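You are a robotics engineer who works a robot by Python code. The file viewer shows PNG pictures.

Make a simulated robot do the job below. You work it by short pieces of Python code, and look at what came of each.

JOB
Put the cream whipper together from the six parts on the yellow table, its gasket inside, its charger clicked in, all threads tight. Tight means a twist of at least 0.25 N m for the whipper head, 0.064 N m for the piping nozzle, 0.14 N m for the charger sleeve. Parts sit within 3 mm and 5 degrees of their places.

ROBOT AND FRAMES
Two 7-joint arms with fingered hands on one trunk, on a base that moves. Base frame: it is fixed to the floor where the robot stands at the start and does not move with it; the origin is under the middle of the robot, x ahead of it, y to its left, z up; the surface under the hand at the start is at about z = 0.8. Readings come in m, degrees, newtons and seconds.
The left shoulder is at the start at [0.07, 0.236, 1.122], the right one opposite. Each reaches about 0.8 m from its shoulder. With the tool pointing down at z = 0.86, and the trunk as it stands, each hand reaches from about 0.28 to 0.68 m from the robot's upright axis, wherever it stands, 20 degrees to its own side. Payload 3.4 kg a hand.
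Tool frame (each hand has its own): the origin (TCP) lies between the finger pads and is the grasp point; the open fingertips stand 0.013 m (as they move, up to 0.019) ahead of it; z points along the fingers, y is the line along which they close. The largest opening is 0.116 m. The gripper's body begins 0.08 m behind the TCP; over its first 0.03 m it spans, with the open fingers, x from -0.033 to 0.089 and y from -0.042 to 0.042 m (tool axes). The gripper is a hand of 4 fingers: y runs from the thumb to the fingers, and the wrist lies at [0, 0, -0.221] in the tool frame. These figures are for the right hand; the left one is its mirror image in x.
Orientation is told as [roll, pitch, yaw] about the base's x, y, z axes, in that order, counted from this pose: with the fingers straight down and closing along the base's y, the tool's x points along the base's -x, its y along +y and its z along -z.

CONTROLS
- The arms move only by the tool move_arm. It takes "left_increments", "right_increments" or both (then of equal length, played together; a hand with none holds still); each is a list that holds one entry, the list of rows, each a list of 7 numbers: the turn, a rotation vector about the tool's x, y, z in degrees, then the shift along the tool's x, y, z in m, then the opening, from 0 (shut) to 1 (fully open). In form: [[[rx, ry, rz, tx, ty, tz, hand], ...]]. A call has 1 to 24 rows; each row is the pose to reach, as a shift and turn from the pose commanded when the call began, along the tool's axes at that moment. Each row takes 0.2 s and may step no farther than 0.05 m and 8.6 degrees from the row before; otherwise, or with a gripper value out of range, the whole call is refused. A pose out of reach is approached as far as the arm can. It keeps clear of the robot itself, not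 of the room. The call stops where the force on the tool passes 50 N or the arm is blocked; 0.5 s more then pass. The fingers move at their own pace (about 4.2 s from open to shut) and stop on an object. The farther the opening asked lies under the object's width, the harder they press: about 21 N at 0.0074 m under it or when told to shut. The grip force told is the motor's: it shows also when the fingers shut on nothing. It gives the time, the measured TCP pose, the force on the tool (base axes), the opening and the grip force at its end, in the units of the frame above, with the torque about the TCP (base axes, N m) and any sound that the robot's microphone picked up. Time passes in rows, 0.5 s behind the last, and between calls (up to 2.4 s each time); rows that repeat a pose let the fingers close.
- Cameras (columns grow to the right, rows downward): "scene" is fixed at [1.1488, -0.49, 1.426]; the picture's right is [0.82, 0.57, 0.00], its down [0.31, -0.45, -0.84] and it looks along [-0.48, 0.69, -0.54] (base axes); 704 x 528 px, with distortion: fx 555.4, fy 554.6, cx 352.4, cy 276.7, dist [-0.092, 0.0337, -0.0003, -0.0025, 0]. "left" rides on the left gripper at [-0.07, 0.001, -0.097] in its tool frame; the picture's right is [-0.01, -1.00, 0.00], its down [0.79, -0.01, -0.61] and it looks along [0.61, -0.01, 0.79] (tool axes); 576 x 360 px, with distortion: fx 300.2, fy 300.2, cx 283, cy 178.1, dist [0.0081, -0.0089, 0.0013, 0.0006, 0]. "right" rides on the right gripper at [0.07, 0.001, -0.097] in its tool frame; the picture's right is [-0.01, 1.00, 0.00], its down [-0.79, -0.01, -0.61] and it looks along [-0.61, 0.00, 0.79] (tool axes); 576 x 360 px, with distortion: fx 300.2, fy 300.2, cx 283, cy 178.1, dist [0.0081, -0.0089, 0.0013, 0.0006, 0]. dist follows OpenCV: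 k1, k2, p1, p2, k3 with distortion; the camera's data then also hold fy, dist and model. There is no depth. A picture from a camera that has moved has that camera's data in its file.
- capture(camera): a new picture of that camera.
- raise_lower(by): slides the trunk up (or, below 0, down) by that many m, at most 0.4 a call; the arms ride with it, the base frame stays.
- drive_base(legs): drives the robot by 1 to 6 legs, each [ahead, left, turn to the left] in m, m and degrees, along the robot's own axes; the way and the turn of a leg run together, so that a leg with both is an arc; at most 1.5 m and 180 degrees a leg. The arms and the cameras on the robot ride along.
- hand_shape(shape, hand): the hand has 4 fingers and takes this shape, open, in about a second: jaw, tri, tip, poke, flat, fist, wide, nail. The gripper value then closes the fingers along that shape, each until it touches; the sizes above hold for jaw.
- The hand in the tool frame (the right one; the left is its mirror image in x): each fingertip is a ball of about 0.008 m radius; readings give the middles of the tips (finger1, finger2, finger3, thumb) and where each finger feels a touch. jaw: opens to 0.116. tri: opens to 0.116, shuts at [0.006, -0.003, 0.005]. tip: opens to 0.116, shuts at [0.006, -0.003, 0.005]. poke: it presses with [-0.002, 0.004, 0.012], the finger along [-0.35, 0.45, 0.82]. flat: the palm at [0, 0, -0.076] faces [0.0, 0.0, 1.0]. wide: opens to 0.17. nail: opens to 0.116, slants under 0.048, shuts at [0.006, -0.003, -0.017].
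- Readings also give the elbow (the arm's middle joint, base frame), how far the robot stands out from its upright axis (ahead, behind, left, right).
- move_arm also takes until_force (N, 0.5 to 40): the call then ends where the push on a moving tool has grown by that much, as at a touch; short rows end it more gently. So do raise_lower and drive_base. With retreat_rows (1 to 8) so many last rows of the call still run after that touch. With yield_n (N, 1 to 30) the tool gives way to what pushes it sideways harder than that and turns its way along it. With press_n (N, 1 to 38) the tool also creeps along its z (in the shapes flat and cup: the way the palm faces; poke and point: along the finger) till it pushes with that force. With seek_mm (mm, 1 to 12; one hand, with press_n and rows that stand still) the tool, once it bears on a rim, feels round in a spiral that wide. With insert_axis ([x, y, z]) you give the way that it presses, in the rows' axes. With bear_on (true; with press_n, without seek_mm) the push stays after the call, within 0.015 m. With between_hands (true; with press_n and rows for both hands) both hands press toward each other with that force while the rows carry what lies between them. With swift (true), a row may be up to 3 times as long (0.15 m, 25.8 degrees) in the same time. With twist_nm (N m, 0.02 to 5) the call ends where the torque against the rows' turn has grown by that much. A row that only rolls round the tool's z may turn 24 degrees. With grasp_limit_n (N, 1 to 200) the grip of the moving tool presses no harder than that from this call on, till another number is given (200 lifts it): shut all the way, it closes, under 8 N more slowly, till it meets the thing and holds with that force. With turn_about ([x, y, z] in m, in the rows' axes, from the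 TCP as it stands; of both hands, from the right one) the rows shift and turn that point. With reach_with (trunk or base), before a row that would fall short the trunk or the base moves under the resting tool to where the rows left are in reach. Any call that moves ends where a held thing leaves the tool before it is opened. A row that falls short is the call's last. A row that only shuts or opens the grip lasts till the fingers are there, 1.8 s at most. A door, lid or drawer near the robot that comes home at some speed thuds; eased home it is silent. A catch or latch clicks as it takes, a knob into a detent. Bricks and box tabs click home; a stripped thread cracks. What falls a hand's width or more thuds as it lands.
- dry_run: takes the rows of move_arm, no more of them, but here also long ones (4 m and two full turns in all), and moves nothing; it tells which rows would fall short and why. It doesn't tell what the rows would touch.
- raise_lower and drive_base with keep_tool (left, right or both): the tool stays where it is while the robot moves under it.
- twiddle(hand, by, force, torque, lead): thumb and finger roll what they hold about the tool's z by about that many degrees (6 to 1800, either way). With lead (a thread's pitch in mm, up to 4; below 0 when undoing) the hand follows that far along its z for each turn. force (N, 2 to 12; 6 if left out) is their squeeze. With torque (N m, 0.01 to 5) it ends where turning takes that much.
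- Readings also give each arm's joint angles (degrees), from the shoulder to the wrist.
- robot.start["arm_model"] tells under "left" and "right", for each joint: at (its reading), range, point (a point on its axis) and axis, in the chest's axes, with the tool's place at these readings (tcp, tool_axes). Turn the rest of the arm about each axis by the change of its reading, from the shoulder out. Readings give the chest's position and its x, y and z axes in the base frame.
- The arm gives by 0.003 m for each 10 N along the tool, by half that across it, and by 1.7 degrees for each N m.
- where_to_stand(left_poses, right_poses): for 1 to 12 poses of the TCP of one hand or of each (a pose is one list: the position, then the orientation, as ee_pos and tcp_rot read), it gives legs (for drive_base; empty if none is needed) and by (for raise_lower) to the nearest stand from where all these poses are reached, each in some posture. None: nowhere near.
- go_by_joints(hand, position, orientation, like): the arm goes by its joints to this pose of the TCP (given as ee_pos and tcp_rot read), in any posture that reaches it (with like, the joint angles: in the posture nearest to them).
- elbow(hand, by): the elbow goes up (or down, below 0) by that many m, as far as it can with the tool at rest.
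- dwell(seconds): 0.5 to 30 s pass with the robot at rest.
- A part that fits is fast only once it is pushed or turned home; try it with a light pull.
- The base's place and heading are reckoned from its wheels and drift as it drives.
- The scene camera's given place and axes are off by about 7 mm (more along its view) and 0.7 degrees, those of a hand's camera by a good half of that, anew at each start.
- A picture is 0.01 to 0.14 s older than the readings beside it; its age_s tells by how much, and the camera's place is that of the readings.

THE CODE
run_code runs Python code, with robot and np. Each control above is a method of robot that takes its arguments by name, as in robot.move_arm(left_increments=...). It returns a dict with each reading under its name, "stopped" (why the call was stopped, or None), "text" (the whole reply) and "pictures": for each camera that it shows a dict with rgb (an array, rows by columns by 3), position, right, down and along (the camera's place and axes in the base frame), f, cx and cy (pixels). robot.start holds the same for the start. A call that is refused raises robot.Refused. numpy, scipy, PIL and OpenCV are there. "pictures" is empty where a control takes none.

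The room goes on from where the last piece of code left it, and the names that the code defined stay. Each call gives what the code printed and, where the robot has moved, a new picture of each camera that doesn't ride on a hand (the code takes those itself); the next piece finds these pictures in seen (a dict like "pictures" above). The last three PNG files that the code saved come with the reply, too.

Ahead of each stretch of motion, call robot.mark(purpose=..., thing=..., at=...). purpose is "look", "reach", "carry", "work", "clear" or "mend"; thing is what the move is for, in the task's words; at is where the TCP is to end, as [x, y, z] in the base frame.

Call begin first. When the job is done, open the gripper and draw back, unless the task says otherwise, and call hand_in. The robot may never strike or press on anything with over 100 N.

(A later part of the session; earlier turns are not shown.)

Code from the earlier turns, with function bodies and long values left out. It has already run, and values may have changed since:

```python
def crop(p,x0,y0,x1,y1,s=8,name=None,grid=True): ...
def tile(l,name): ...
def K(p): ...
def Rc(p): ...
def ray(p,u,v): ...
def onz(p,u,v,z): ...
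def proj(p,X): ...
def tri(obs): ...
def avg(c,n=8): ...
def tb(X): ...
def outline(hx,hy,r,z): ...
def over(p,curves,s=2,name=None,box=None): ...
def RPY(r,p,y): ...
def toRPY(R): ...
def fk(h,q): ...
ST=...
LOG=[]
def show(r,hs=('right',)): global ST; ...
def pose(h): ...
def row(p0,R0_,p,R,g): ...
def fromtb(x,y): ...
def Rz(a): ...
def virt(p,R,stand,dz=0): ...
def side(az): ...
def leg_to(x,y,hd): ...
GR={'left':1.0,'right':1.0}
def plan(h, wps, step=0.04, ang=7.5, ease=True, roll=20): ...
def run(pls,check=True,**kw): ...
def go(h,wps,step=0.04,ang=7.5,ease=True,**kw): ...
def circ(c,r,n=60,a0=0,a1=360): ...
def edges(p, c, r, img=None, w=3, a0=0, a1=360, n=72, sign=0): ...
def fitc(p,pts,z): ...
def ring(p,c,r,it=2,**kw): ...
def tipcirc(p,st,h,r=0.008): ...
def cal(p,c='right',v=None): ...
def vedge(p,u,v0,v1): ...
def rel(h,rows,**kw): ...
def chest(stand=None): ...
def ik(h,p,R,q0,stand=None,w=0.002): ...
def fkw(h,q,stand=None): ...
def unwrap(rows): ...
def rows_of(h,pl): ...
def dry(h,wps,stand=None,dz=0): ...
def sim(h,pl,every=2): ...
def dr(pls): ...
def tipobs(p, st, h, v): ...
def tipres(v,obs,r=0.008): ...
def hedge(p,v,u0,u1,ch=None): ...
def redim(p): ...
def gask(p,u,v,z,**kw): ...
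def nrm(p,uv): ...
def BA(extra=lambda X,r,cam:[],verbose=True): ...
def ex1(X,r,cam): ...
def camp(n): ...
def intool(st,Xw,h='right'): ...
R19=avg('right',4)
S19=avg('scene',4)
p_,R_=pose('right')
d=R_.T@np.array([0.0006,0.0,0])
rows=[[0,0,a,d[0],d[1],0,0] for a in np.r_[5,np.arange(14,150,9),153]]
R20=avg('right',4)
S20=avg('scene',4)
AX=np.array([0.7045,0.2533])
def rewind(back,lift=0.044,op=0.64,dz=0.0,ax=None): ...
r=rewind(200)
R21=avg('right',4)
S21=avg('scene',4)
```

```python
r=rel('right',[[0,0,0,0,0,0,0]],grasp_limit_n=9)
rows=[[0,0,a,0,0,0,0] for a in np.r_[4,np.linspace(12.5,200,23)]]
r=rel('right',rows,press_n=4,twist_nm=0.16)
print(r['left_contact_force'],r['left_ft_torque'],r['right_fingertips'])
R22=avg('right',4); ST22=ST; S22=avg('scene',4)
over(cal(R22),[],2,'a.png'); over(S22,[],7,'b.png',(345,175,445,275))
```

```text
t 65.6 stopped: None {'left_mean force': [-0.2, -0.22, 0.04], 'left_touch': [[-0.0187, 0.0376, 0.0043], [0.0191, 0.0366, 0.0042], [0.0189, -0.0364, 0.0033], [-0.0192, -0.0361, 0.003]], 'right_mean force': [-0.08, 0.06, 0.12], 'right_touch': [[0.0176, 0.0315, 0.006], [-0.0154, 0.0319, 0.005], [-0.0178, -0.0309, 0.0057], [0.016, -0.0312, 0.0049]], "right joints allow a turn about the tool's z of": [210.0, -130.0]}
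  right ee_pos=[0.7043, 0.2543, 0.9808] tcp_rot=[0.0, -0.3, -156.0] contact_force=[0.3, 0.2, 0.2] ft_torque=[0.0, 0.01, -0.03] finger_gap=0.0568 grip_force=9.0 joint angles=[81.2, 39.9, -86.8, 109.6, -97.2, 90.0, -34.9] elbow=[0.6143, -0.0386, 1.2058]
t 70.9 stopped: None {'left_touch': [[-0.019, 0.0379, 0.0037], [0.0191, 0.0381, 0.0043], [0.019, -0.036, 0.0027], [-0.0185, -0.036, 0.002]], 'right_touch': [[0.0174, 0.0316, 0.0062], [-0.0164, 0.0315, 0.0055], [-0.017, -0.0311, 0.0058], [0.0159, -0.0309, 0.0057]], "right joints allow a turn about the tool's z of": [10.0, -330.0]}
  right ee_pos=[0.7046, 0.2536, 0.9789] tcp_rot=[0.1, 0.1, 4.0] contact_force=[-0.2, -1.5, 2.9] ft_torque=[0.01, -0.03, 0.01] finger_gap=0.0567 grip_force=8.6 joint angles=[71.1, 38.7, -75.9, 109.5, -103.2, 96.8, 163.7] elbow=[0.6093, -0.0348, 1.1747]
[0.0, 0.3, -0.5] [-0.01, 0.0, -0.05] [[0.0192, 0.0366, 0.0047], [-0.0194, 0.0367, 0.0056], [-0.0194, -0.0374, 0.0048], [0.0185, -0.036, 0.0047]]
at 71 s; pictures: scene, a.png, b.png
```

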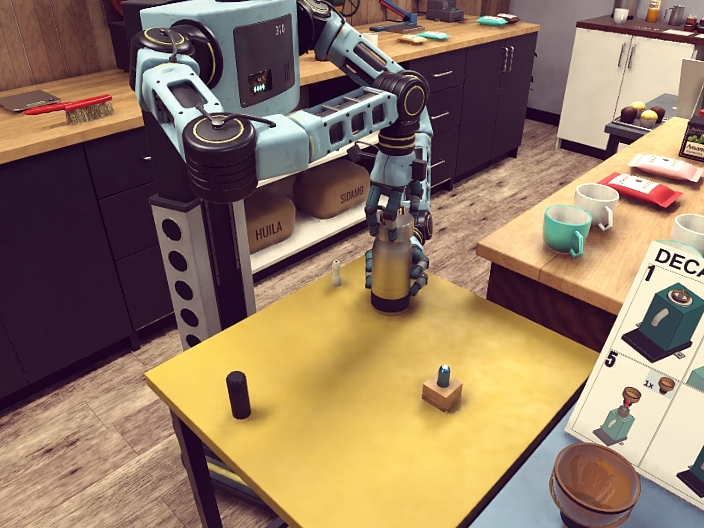

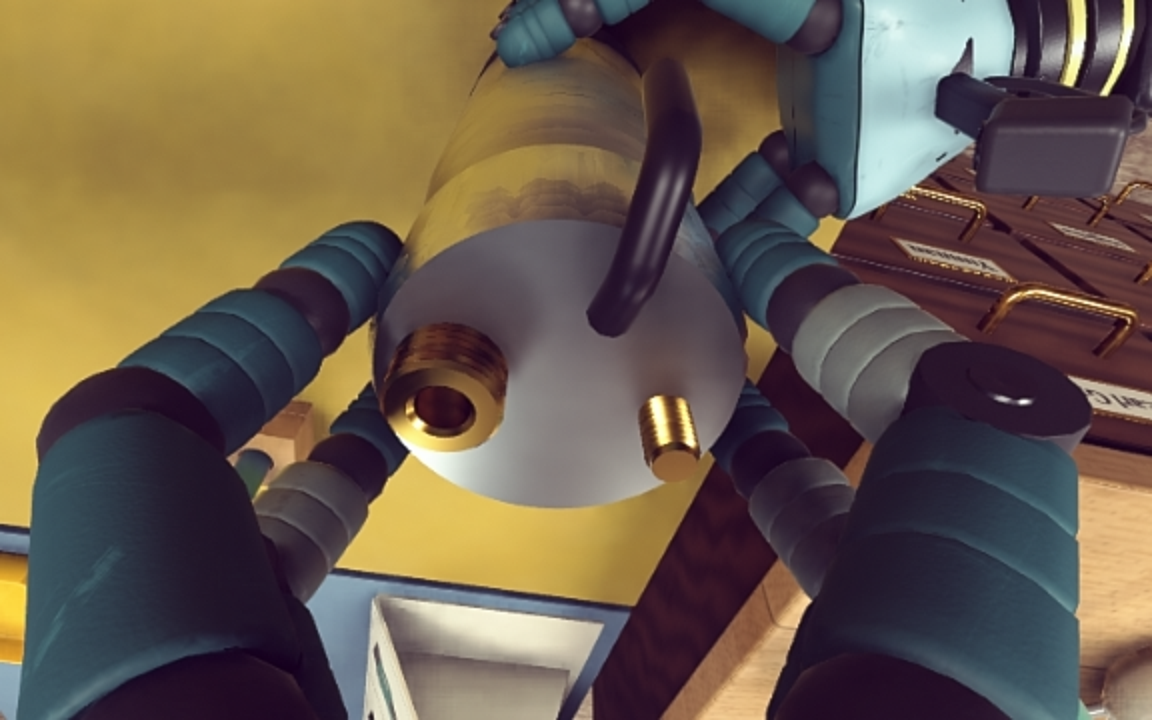

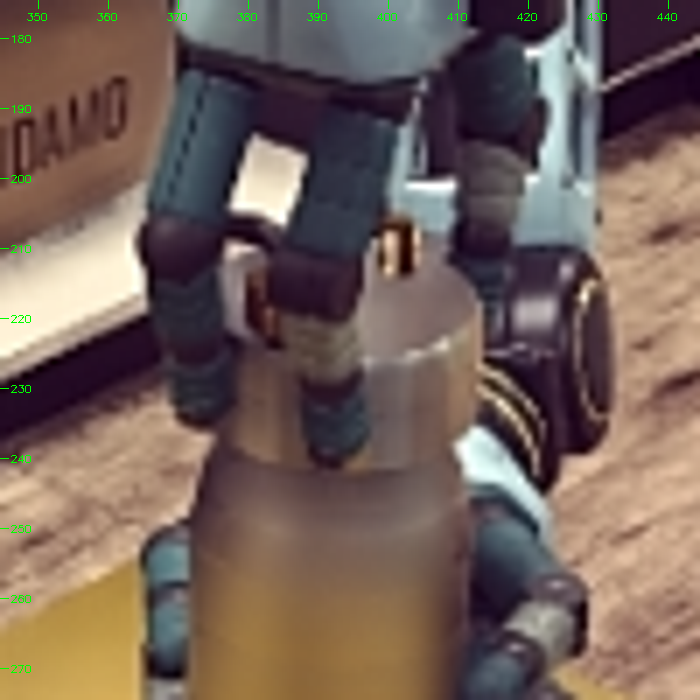

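```python
r=rewind(180,dz=-0.001)
R23=avg('right',2); over(cal(R23),[],1,'c.png')
r=rel('right',[[0,0,0,0,0,0,0]],grasp_limit_n=9)
rows=[[0,0,a,0,0,0,0] for a in np.r_[4,np.linspace(11.5,180,23)]]
r=rel('right',rows,press_n=4,twist_nm=0.16)
print(r['left_contact_force'],r['left_ft_torque'],r['right_fingertips'])
R24=avg('right',4); ST24=ST; S24=avg('scene',4)
over(cal(R24),[],2,'a.png'); over(S24,[],7,'b.png',(345,175,445,275))
```

```text
t 74.6 stopped: None {'left_touch': [[-0.019, 0.0374, 0.004], [0.0196, 0.0359, 0.004], [0.0193, -0.0354, 0.0027], [-0.0194, -0.036, 0.002]], "right joints allow a turn about the tool's z of": [190.0, -150.0]}
  right ee_pos=[0.7042, 0.2562, 0.9796] tcp_rot=[-0.1, -0.1, -176.0] contact_force=[-1.0, 0.4, -0.1] ft_torque=[0.01, 0.06, -0.02] finger_gap=0.0752 grip_force=0.1 joint angles=[75.4, 39.3, -81.1, 109.3, -100.7, 93.3, -15.8] elbow=[0.6137, -0.0382, 1.1905]
t 76.2 stopped: None {'left_mean force': [-0.17, -0.11, -0.02], 'left_touch': [[-0.0194, 0.0385, 0.0046], [0.0191, 0.0366, 0.0041], [0.0195, -0.0352, 0.0035], [-0.0186, -0.0359, 0.0021]], 'right_mean force': [0.19, 0.03, 0.1], 'right_touch': [[0.0175, 0.0323, 0.0045], [-0.0156, 0.0323, 0.0056], [-0.0173, -0.0307, 0.0053], [0.0159, -0.0302, 0.0039]], "right joints allow a turn about the tool's z of": [190.0, -150.0]}
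  right ee_pos=[0.704, 0.2557, 0.9791] tcp_rot=[-0.1, -0.1, -176.1] contact_force=[1.1, 0.1, -0.2] ft_torque=[0.01, -0.04, -0.01] finger_gap=0.0563 grip_force=9.2 joint angles=[75.4, 39.4, -81.1, 109.4, -100.8, 93.2, -15.6] elbow=[0.6106, -0.0357, 1.1919]
t 81.6 stopped: None {'left_touch': [[-0.019, 0.0379, 0.0036], [0.0187, 0.0381, 0.0039], [0.0188, -0.0357, 0.002], [-0.019, -0.0361, 0.0021]], 'right_touch': [[0.0161, 0.0317, 0.0052], [-0.0158, 0.0321, 0.0054], [-0.0167, -0.0305, 0.005], [0.0171, -0.0289, 0.0039]], "right joints allow a turn about the tool's z of": [10.0, -330.0]}
  right ee_pos=[0.7044, 0.2538, 0.9773] tcp_rot=[-0.1, 0.1, 4.3] contact_force=[-1.0, -2.4, 4.4] ft_torque=[0.01, -0.03, 0.04] finger_gap=0.0563 grip_force=9.0 joint angles=[64.1, 37.0, -68.8, 109.4, -108.0, 101.2, 162.1] elbow=[0.6031, -0.0301, 1.1509]
[-0.7, 2.1, -0.1] [0.01, 0.04, -0.05] [[0.0195, 0.0368, 0.0057], [-0.0192, 0.0375, 0.005], [-0.0196, -0.0353, 0.0054], [0.0193, -0.0354, 0.0039]]
at 82 s; pictures: scene, c.png, a.png, b.png
```

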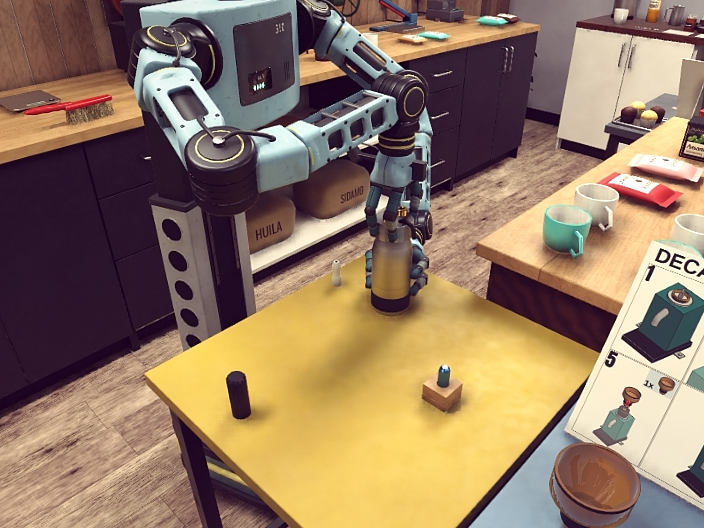

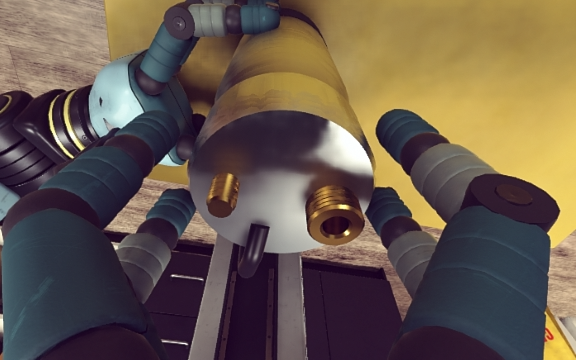

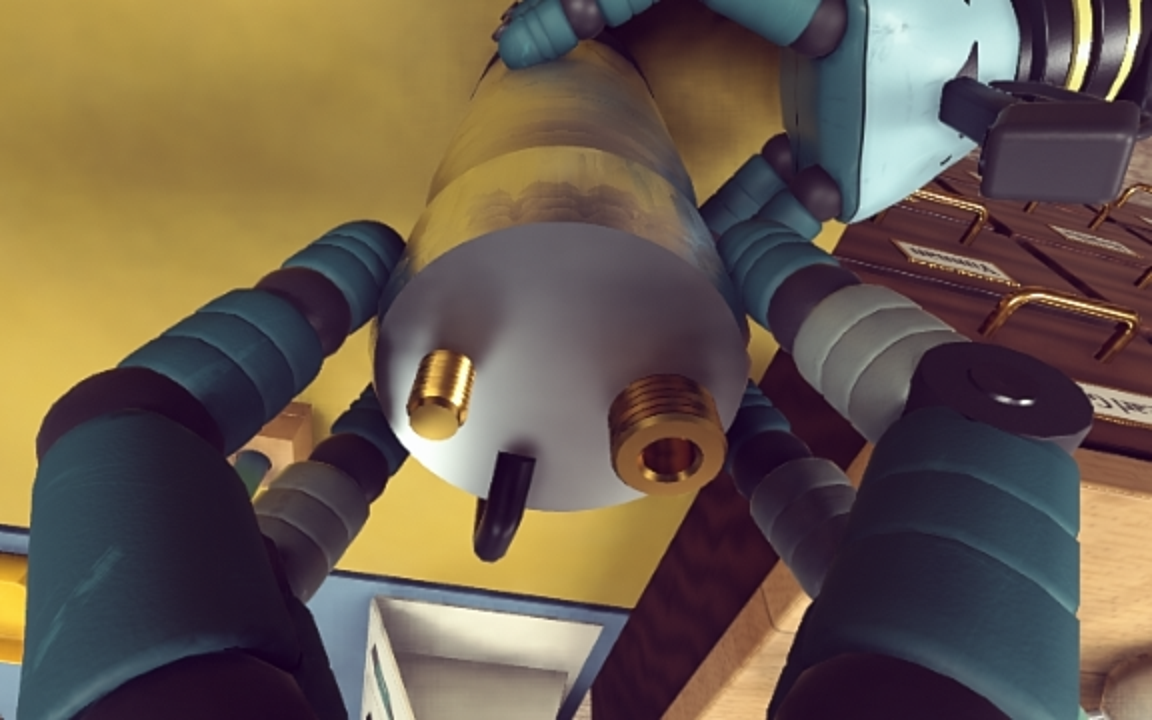

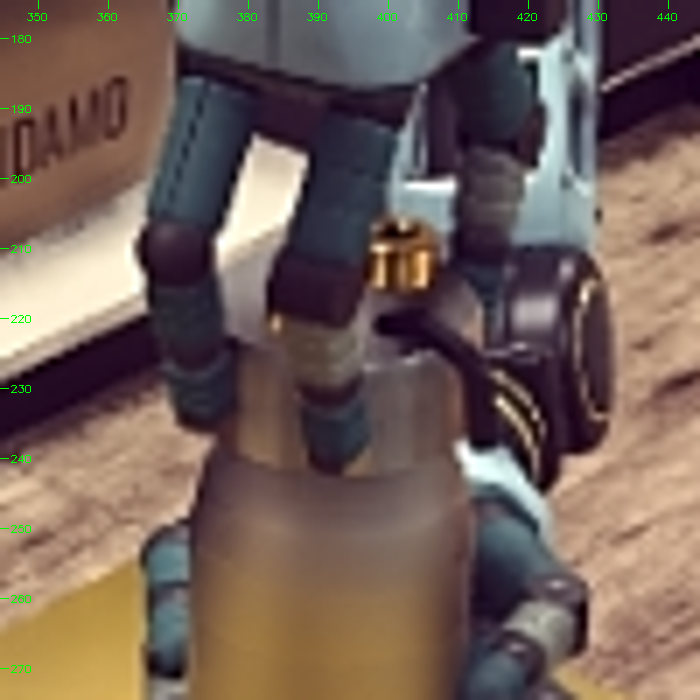

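```python
r=rewind(318,dz=-0.002,ax=np.array([0.7036,0.2515]))
R23=avg('right',2); over(cal(R23),[],1,'c.png')
r=rel('right',[[0,0,0,0,0,0,0]],grasp_limit_n=9)
rows=[[0,0,a,0,0,0,0] for a in np.r_[3.5,np.linspace(10,160,23)]]
r=rel('right',rows,press_n=4,twist_nm=0.16)
print(r['left_contact_force'],r['left_ft_torque'],r['right_fingertips'])
R25=avg('right',4); ST25=ST; S25=avg('scene',4)
over(cal(R25),[],2,'a.png'); over(S25,[],7,'b.png',(345,175,445,275))
```

```text
t 86.9 stopped: None {'left_touch': [[-0.0192, 0.0377, 0.004], [0.019, 0.0379, 0.0043], [0.0192, -0.0361, 0.0018], [-0.0186, -0.0364, 0.0022]], "right joints allow a turn about the tool's z of": [330.0, -20.0]}
  right ee_pos=[0.7041, 0.2537, 0.9776] tcp_rot=[-0.2, 0.3, -37.9] contact_force=[-0.1, 0.2, 0.0] ft_torque=[0.02, 0.04, -0.02] finger_gap=0.0747 grip_force=0.0 joint angles=[76.3, 39.7, -82.3, 109.5, -100.2, 92.5, -153.6] elbow=[0.6142, -0.0409, 1.1953]
t 88.2 stopped: None {'left_mean force': [-0.34, 0.8, 0.11], 'left_touch': [[-0.0184, 0.0384, 0.0041], [0.0187, 0.0377, 0.0041], [0.0187, -0.0364, 0.0022], [-0.0189, -0.0362, 0.0022]], 'right_mean force': [0.02, 0.2, 0.09], 'right_touch': [[0.0159, 0.033, 0.0046], [-0.0161, 0.0318, 0.0048], [-0.0152, -0.0322, 0.0049], [0.0165, -0.0312, 0.004]], "right joints allow a turn about the tool's z of": [330.0, -20.0]}
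  right ee_pos=[0.7041, 0.2538, 0.9774] tcp_rot=[-0.1, 0.3, -37.9] contact_force=[0.2, -0.2, -0.5] ft_torque=[-0.02, 0.01, -0.01] finger_gap=0.0574 grip_force=9.2 joint angles=[76.3, 39.7, -82.3, 109.6, -100.3, 92.4, -153.5] elbow=[0.6142, -0.0409, 1.1953]
t 93.7 stopped: None {'left_touch': [[-0.0191, 0.038, 0.0038], [0.0185, 0.0382, 0.0039], [0.0189, -0.0355, 0.0019], [-0.0178, -0.0358, 0.0013]], 'right_touch': [[0.016, 0.0332, 0.0047], [-0.0163, 0.0322, 0.0055], [-0.016, -0.0318, 0.0053], [0.0168, -0.031, 0.004]], "right joints allow a turn about the tool's z of": [170.0, -180.0]}
  right ee_pos=[0.703, 0.2554, 0.9772] tcp_rot=[-0.3, 0.0, 162.2] contact_force=[0.4, -1.0, 4.0] ft_torque=[-0.06, 0.03, 0.02] finger_gap=0.0571 grip_force=8.7 joint angles=[67.7, 38.3, -72.9, 109.6, -105.8, 98.0, 5.0] elbow=[0.6101, -0.0345, 1.1648]
[-0.1, 1.1, 0.7] [0.01, -0.04, -0.03] [[0.0184, 0.0378, 0.0047], [-0.0187, 0.0368, 0.0059], [-0.018, -0.037, 0.0049], [0.0186, -0.0355, 0.0049]]
at 94 s; pictures: scene, c.png, a.png, b.png
```

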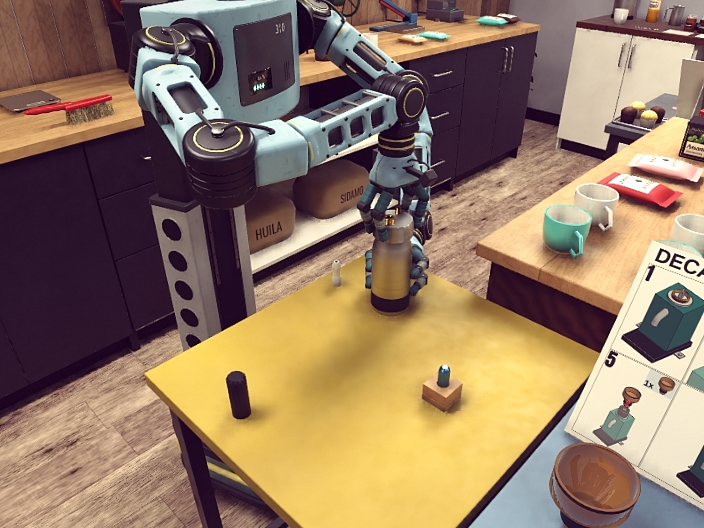

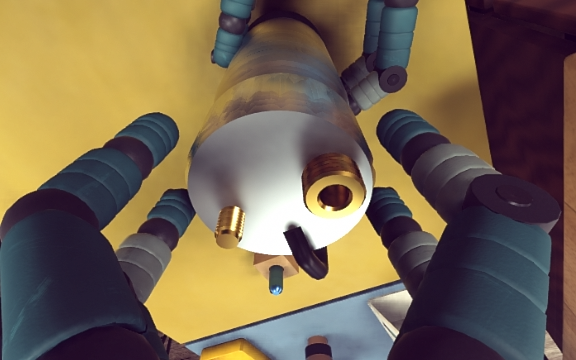

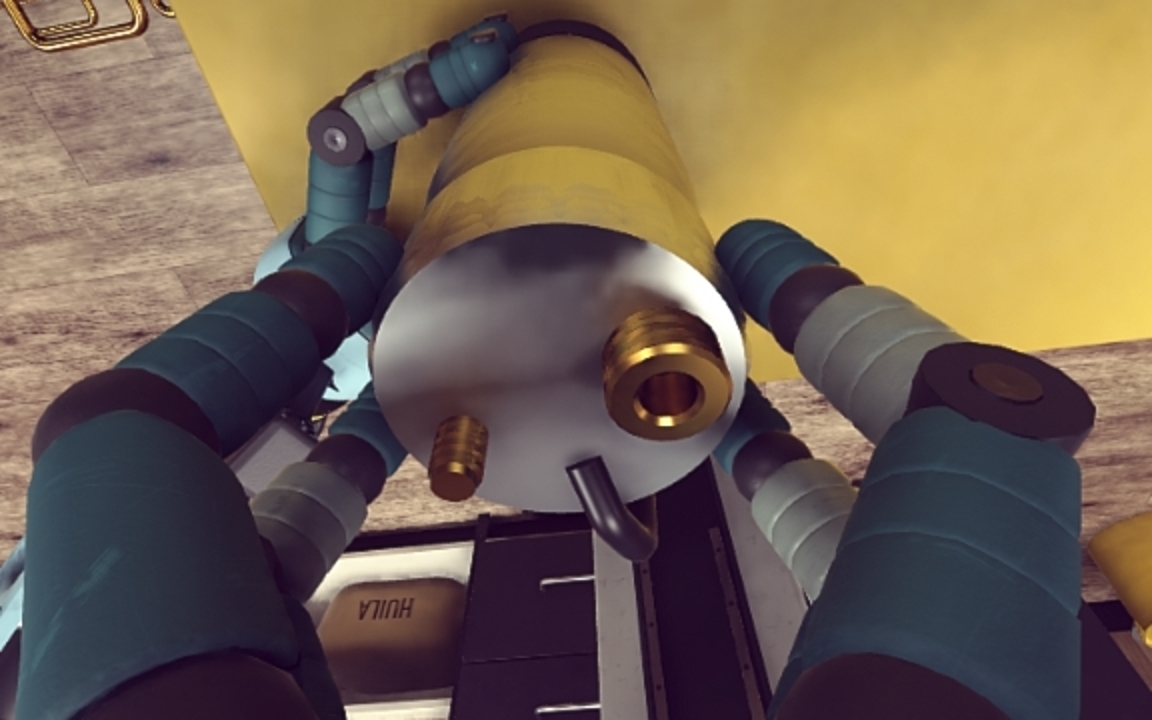

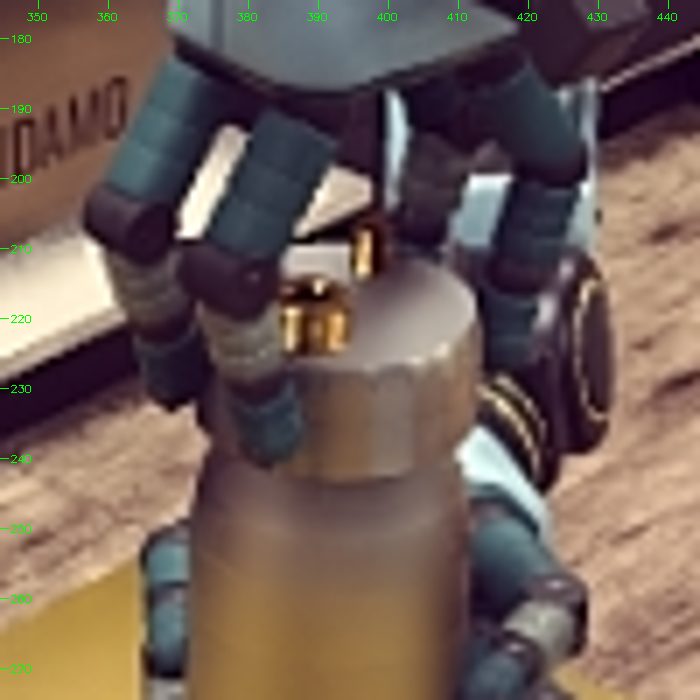

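```python
p_,R_=pose('right'); d=R_.T@np.array([0.0,-0.0004,0])
rows=[[0,0,a,d[0],d[1],0,0] for a in np.r_[3.5,np.linspace(10,156,23)]]
r=rel('right',rows,press_n=4,twist_nm=0.16)
print(r['left_contact_force'],r['left_ft_torque'],r['right_fingertips'])
R26=avg('right',4); ST26=ST; S26=avg('scene',4)
over(cal(R26),[],2,'a.png'); over(S26,[],7,'b.png',(345,175,445,275))
```

```text
t 96.8 stopped: stopped in row 13 (right hand): the torque grew by the amount asked; the commanded pose is now the measured one {'left_touch': [[-0.0181, 0.0372, 0.0038], [0.0189, 0.0378, 0.0047], [0.0192, -0.0361, 0.0024], [-0.0197, -0.0355, 0.0032]], 'right_touch': [[0.0166, 0.0333, 0.0045], [-0.0155, 0.0318, 0.0048], [-0.0156, -0.0314, 0.005], [0.0158, -0.0309, 0.0039]], "right joints allow a turn about the tool's z of": [100.0, -250.0], 'stopped in row 13 (right hand)': 'the torque grew by the amount asked; the commanded pose is now the measured one'}
  right ee_pos=[0.7028, 0.2551, 0.9771] tcp_rot=[0.0, -0.1, 91.5] contact_force=[0.4, -0.2, -0.7] ft_torque=[-0.01, -0.04, -0.17] finger_gap=0.0569 grip_force=8.9 joint angles=[62.9, 36.9, -67.5, 109.7, -108.9, 101.7, 74.7] elbow=[0.6019, -0.029, 1.1467]
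[-0.2, 0.2, -0.4] [0.01, -0.06, 0.16] [[0.0184, 0.0378, 0.0047], [-0.0187, 0.0368, 0.0059], [-0.018, -0.037, 0.0049], [0.0189, -0.0355, 0.0038]]
at 97 s; pictures: scene, a.png, b.png
```

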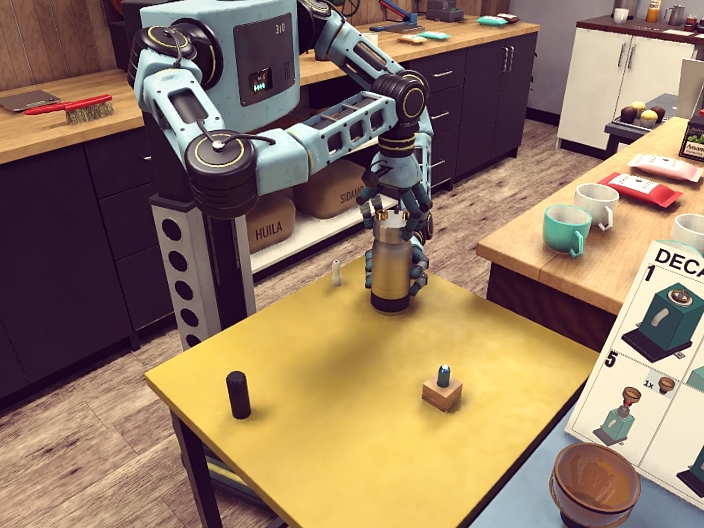

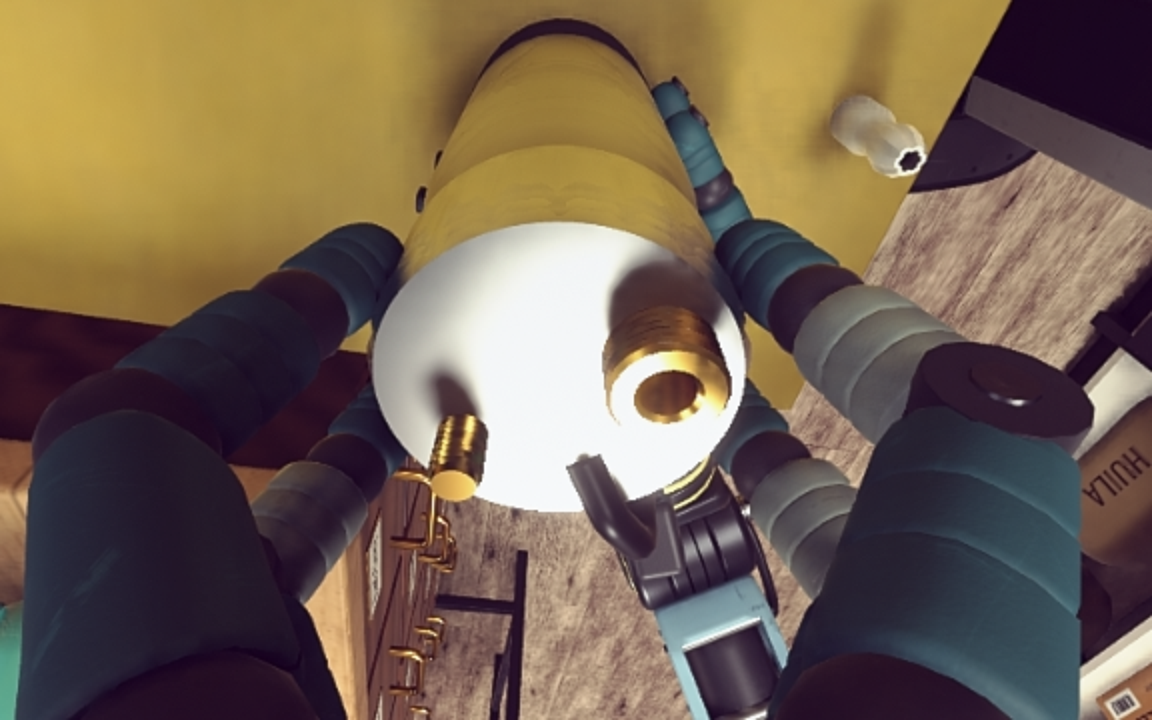

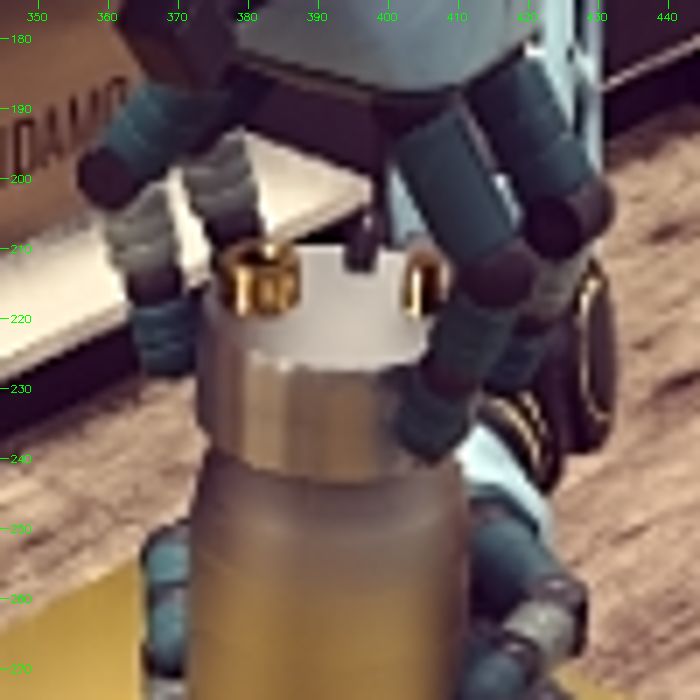

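```python
def tq(r): return (r['right_ft_torque'][2]-r['left_ft_torque'][2])/2
def twist(a,n=3,g=0,**kw):
    global ST
    r=robot.move_arm(right_increments=[[[0,0,float(a*(i+1)/n),0,0,0,g] for i in range(n)]],**kw); ST=r; LOG.append(r)
    print('yaw',r['right_tcp_rot'],'pos',r['right_ee_pos'],'tq R/L',r['right_ft_torque'],r['left_ft_torque'],'F',r['right_contact_force'],'grip',r['right_grip_force'],r['stopped'],{k:v for k,v in r.items() if 'sound' in k or 'heard' in k}); return r
r=twist(4,grasp_limit_n=16)
for i in range(6):
    if tq(r)>=0.35: break
    r=twist(4 if tq(r)<0.25 else 2)
R27=avg('right',4); ST27=ST; S27=avg('scene',4)
over(cal(R27),[],2,'a.png'); print(r['text'])
```

```text
yaw [0.1, -0.3, 88.2] pos [0.7049, 0.2536, 0.9766] tq R/L [0.01, 0.0, 0.3] [0.0, -0.04, -0.2] F [-0.4, 1.8, 1.8] grip 16.7 None {}
yaw [0.1, -0.2, 86.4] pos [0.7036, 0.2545, 0.9768] tq R/L [-0.03, -0.04, 0.39] [-0.01, -0.01, -0.39] F [0.0, -1.2, 0.6] grip 15.5 None {}
t: 98.9
left_ee_pos: [0.7026, 0.2568, 0.8596]
left_tcp_rot: [87.5, -89.9, -160.4]
left_contact_force: [0.6, 1.3, -1.2]
left_ft_torque: [-0.01, -0.01, -0.39]
left_finger_gap: 0.0655
left_grip_force: 17.6
left_shape: jaw
left_fingertips: [[-0.0184, 0.0435, 0.0047], [0.0188, 0.0425, 0.0056], [0.0189, -0.0408, 0.0052], [-0.0191, -0.0397, 0.0043]]
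left_touch: [[-0.0202, 0.0379, 0.0045], [0.0181, 0.0374, 0.0051], [0.0187, -0.0351, 0.0019], [-0.0198, -0.0358, 0.0022]]
left_joint angles: [60.0, 13.2, -125.7, 63.7, -125.1, -50.6, -77.2]
left_elbow: [0.5052, 0.6171, 1.0929]
right_ee_pos: [0.7036, 0.2545, 0.9768]
right_tcp_rot: [0.1, -0.2, 86.4]
right_contact_force: [0.0, -1.2, 0.6]
right_ft_torque: [-0.03, -0.04, 0.39]
right_finger_gap: 0.056
right_grip_force: 15.5
right_shape: jaw
right_fingertips: [[0.0184, 0.0378, 0.0047], [-0.0187, 0.0364, 0.0053], [-0.0193, -0.0364, 0.0046], [0.0194, -0.035, 0.0044]]
right_touch: [[0.018, 0.0315, 0.005], [-0.0163, 0.0317, 0.0049], [-0.0169, -0.0312, 0.0048], [0.0152, -0.0313, 0.0043]]
right_joint angles: [62.4, 36.8, -67.0, 109.7, -109.0, 101.9, 79.6]
right_elbow: [0.606, -0.0284, 1.1436]
right joints allow a turn about the tool's z of: [90.0, -250.0]
trunk travel left (down, up): [-0.75, 0.19]
robot x, y, heading: [0.26, 0.2988, 9.4]
stands out: [0.502, 0.263, 0.353, 0.449]
chest position: [0.2634, 0.297, 1.2449]
chest axes: [[0.986, 0.1668, -0.0032], [-0.1668, 0.986, 0.0006], [0.0032, -0.0001, 1.0]]
at 99 s; pictures: scene, a.png
```

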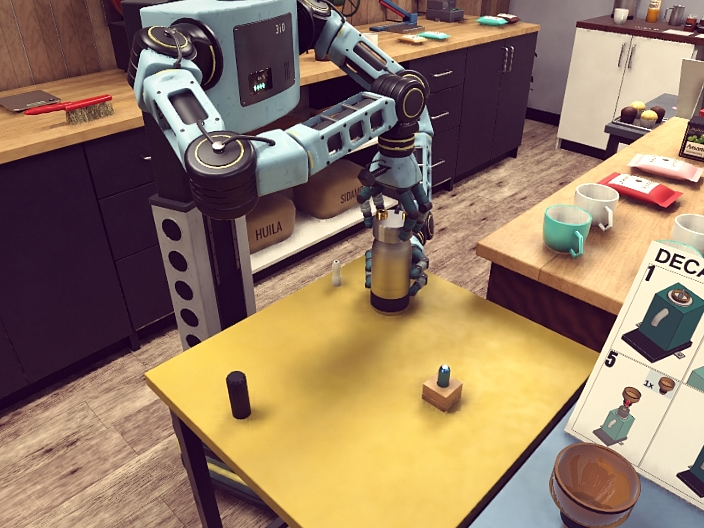

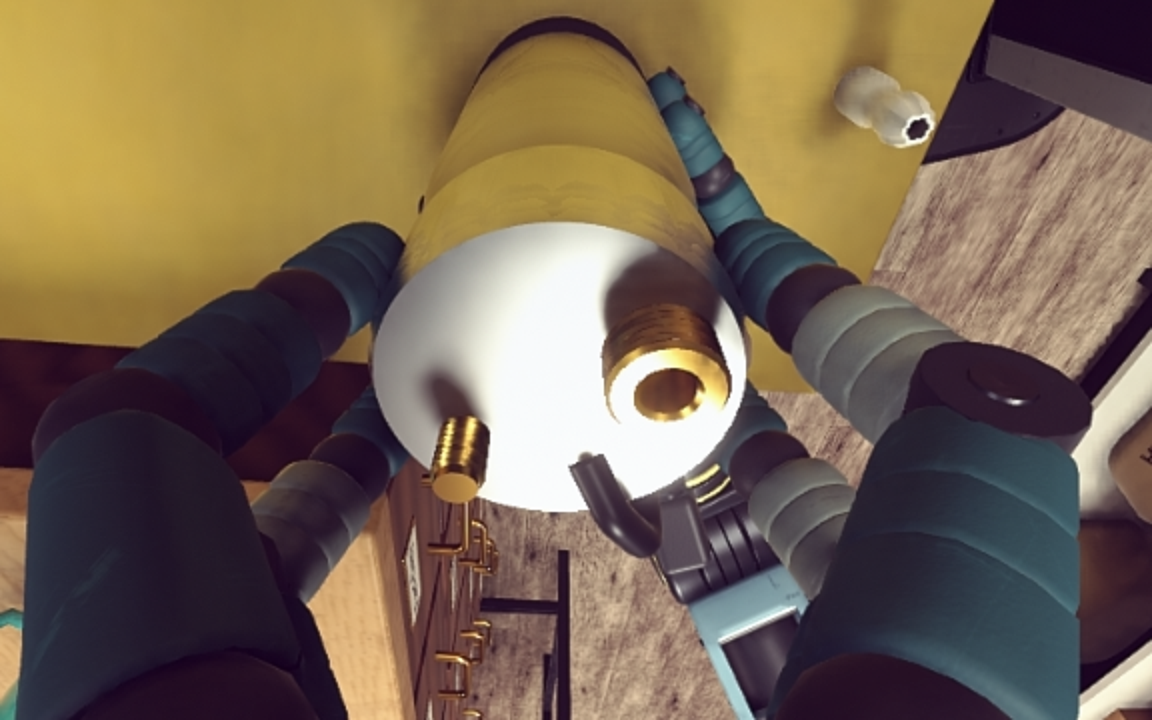

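```python
robot.mark(purpose='clear',thing='whipper head',at=[0.703,0.254,1.03])
r=rel('right',[[0,0,0,0,0,0,0.64],[0,0,0,0,0,-0.02,0.68],[0,0,-3,0,0,-0.045,0.72],[0,0,-10,0,0.005,-0.058,0.76]])
R28=avg('right',4); ST28=ST; S28=avg('scene',6)
robot.mark(purpose='reach',thing='piping nozzle',at=[0.58,0.255,0.845])
r=show(robot.hand_shape(shape='tri',hand='right')); GR['right']=1.0; print(r['right_fingertips'])
R29=avg('right',4); ST29=ST; S29=avg('scene',6)
over(cal(R29),tipcirc(R29,ST,'right'),2,'a.png'); over(S29,[],7,'b.png',(335,145,455,265))
crop(R28,195,45,335,215,6,'c.png')
```

```text
t 100.9 stopped: None {'left_touch': [[-0.0189, 0.038, 0.0035], [0.0183, 0.0378, 0.0038], [0.0189, -0.036, 0.0031], [-0.0194, -0.036, 0.0018]], "right joints allow a turn about the tool's z of": [100.0, -240.0]}
  right ee_pos=[0.6981, 0.2554, 1.0355] tcp_rot=[-0.2, 0.0, 95.7] contact_force=[0.4, 0.1, -0.5] ft_torque=[-0.05, -0.01, -0.02] finger_gap=0.088 grip_force=0.2 joint angles=[76.1, 38.3, -72.1, 111.6, -97.4, 102.2, 74.6] elbow=[0.6161, -0.033, 1.1963]
t 101.8 stopped: None {'left_touch': [[-0.0187, 0.0383, 0.0036], [0.0185, 0.0384, 0.0046], [0.0197, -0.0371, 0.0027], [-0.0189, -0.0358, 0.0019]]}
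  right ee_pos=[0.698, 0.2553, 1.0353] tcp_rot=[-0.2, -0.1, 95.5] contact_force=[-0.8, -0.4, -0.1] ft_torque=[0.03, 0.01, 0.0] finger_gap=0.1161 grip_force=0.1 joint angles=[76.0, 38.3, -72.1, 111.5, -97.4, 102.2, 74.6] elbow=[0.6161, -0.033, 1.1963]
[[0.0188, 0.0648, 0.0053], [-0.0186, 0.0655, 0.0041], [-0.0189, -0.0658, 0.0051], [0.0192, -0.066, 0.0047]]
at 102 s; pictures: scene, a.png, b.png, c.png
```

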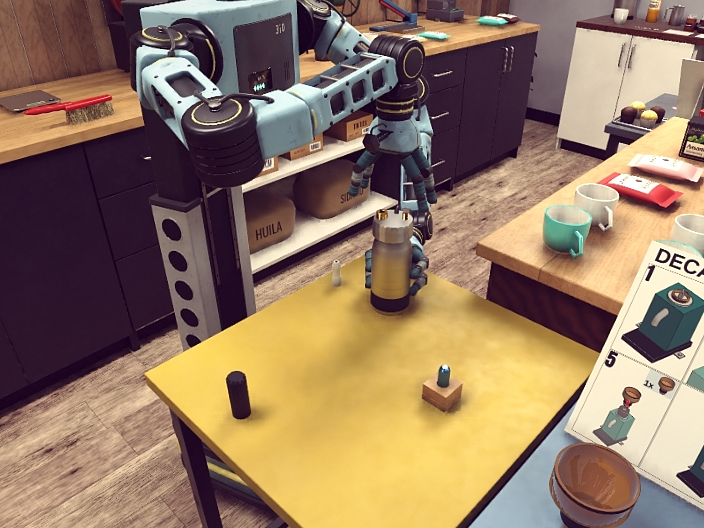

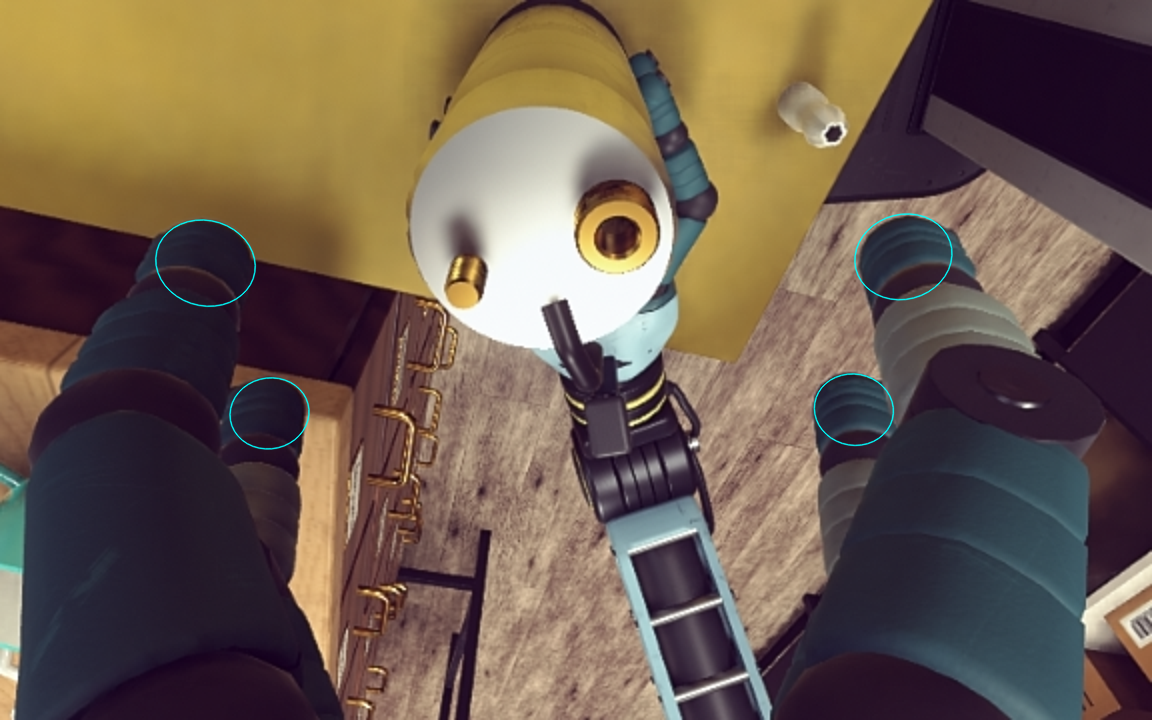

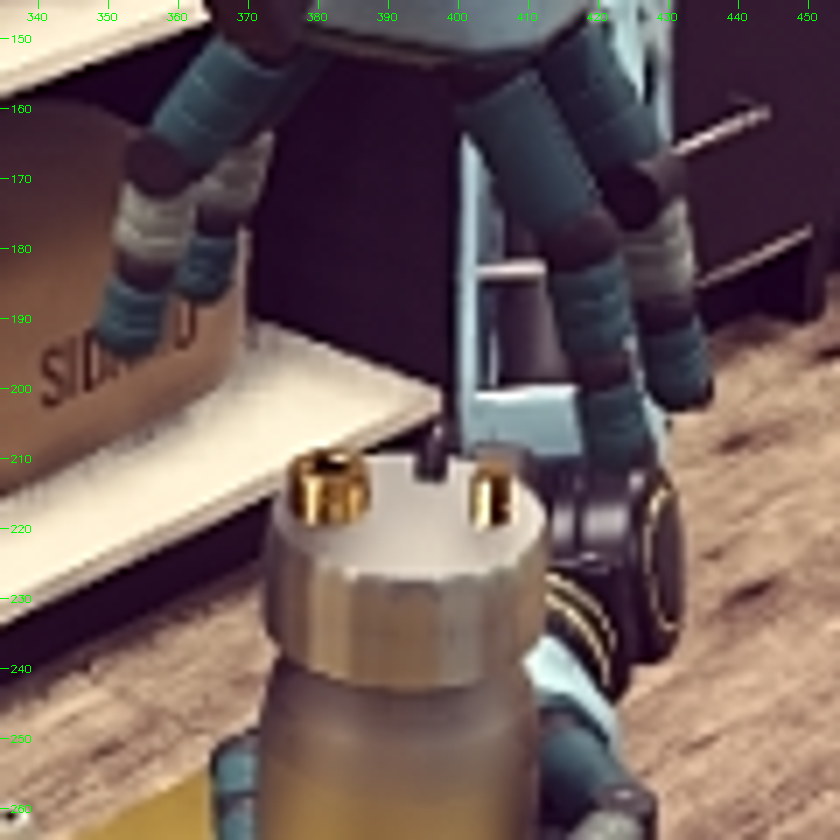

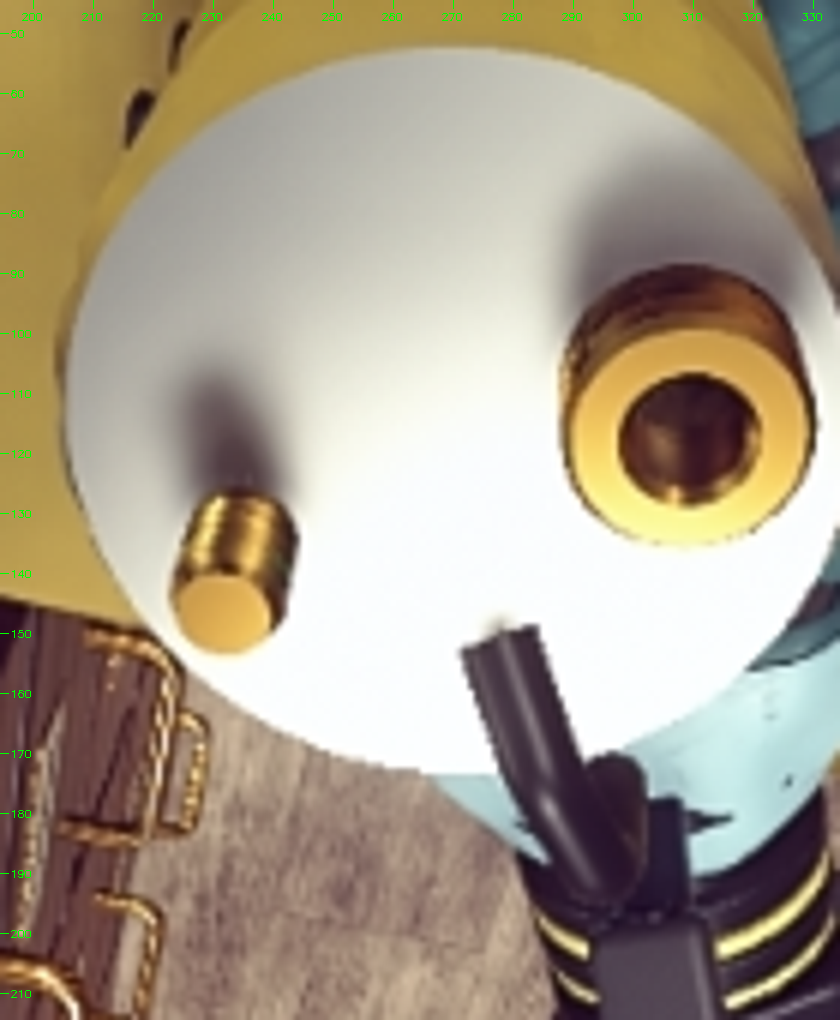

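```python
p=cal(R28); f,e28=ring(p,[0.703,0.254,0.989],0.0337,img=R28['rgb'][...,2],sign=-1,w=5,it=3)
for z in (0.987,0.989,0.991): print(z,fitc(p,e28,z),onz(p,231.7,147,z+0.0107),onz(p,309.4,117.6,z+0.008))
print('noz',tri([(cal(R29),417,66.8),(camp('R13'),518.7,89.8),(camp('S'),336,261),(cal(R27),458.5,63.7),(cal(R26),454.7,80.3)]))
NZ=np.array([0.5746,0.2547]); off=np.array([0.006,-0.003,0])
Rn=RPY(0,0,350); tgt=np.r_[NZ,0.925]-Rn@off; print(tgt)
pl=plan('right',[([0.665,0.255,1.04],RPY(0,0,180),0.78),([0.61,0.256,1.02],RPY(0,0,265),0.56),(tgt+[0.002,0,0.035],RPY(0,0,335),0.38),(tgt,Rn,0.33)],ang=17)
print(len(pl),dr({'right':pl})); sim('right',pl,4)
```

```text
0.987 [0.7027 0.2547 0.0345 0.0001] [0.7224 0.2661 0.9977] [0.6842 0.2473 0.995 ]
0.989 [0.7027 0.2537 0.0341 0.0001] [0.7222 0.2649 0.9997] [0.6845 0.2464 0.997 ]
0.991 [0.7028 0.2527 0.0336 0.0001] [0.7219 0.2636 1.0017] [0.6848 0.2455 0.999 ]
noz (array([0.5753, 0.2544, 0.8562]), [array([-0.3, -0.1]), array([-0.9,  0.4]), array([0.2, 0.4]), array([ 1.8, -1. ]), array([0.9, 2.1])])
[0.581  0.2566 0.925 ]
16 every row is in reach
0 [0.695 0.255 1.037] wr [0.695 0.255 1.258] [ 76.  38. -72. 111. -97. 102.  66.] 0.0 [ 0.617 -0.034  1.197]
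4 [0.669 0.255 1.04 ] wr [0.669 0.255 1.261] [ 78.  39. -74. 117. -95. 102.   3.] 0.0 [ 0.615 -0.039  1.202]
8 [0.625 0.256 1.029] wr [0.625 0.256 1.25 ] [ 77.  41. -76. 126. -95. 100. -57.] 0.0 [ 0.613 -0.045  1.2  ]
12 [0.591 0.256 0.992] wr [0.591 0.256 1.213] [  75.   41.  -83.  132. -100.   95. -119.] 0.0 [ 0.61  -0.047  1.19 ]
15 [0.581 0.257 0.925] wr [0.581 0.257 1.146] [  72.   41.  -94.  130. -110.   87. -160.] 0.0 [ 0.605 -0.046  1.172]
at 102 s; pictures: scene
```

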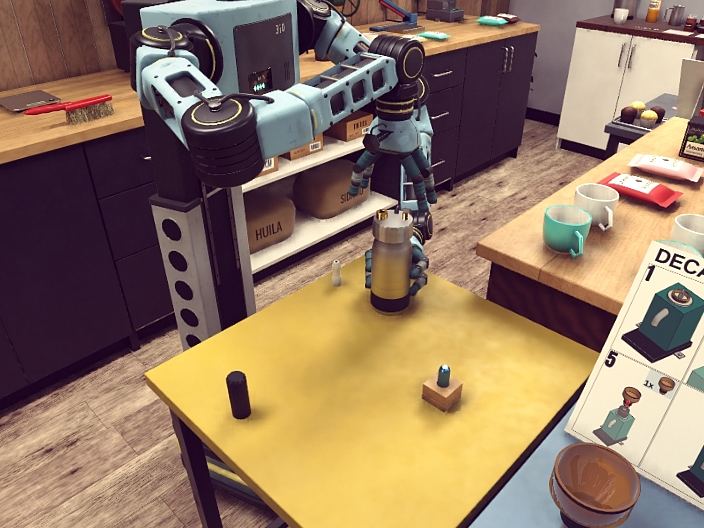

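```python
Rn=RPY(0,0,347); tgt=np.r_[NZ,0.91]-Rn@off
pl=plan('right',[([0.652,0.255,1.04],RPY(0,0,178),0.75),([0.597,0.256,1.03],RPY(0,0,258),0.52),(tgt+[0.001,0,0.045],RPY(0,0,333),0.33),(tgt,Rn,0.30)],ang=16)
print(dr({'right':pl+[(tgt-[0,0,0.07],Rn,0.3)]}))
r=run({'right':pl},swift=True); print(r['right_fingertips'])
R30=avg('right',4); ST30=ST; S30=avg('scene',6)
over(cal(R30),tipcirc(R30,ST,'right')+[circ([*NZ,0.8],0.0095),[[*NZ,0.8565]]],2,'a.png'); over(S30,[],6,'b.png',(290,165,440,320))
```

```text
every row is in reach
t 105.6 stopped: None {'left_touch': [[-0.0194, 0.038, 0.0037], [0.0195, 0.0379, 0.0038], [0.0187, -0.0361, 0.0017], [-0.019, -0.0362, 0.0021]], "right joints allow a turn about the tool's z of": [350.0, -10.0]}
  right ee_pos=[0.5828, 0.2554, 0.909] tcp_rot=[-0.3, 0.5, -12.7] contact_force=[0.3, -0.1, -0.2] ft_torque=[0.0, -0.03, 0.02] finger_gap=0.0346 grip_force=0.0 joint angles=[68.5, 41.3, -93.2, 129.0, -113.3, 86.9, -158.9] elbow=[0.5966, -0.0483, 1.1587]
[[0.0191, 0.025, 0.0038], [-0.0191, 0.0246, 0.0042], [-0.0188, -0.0256, 0.0049], [0.0185, -0.0259, 0.0049]]
at 106 s; pictures: scene, a.png, b.png
```

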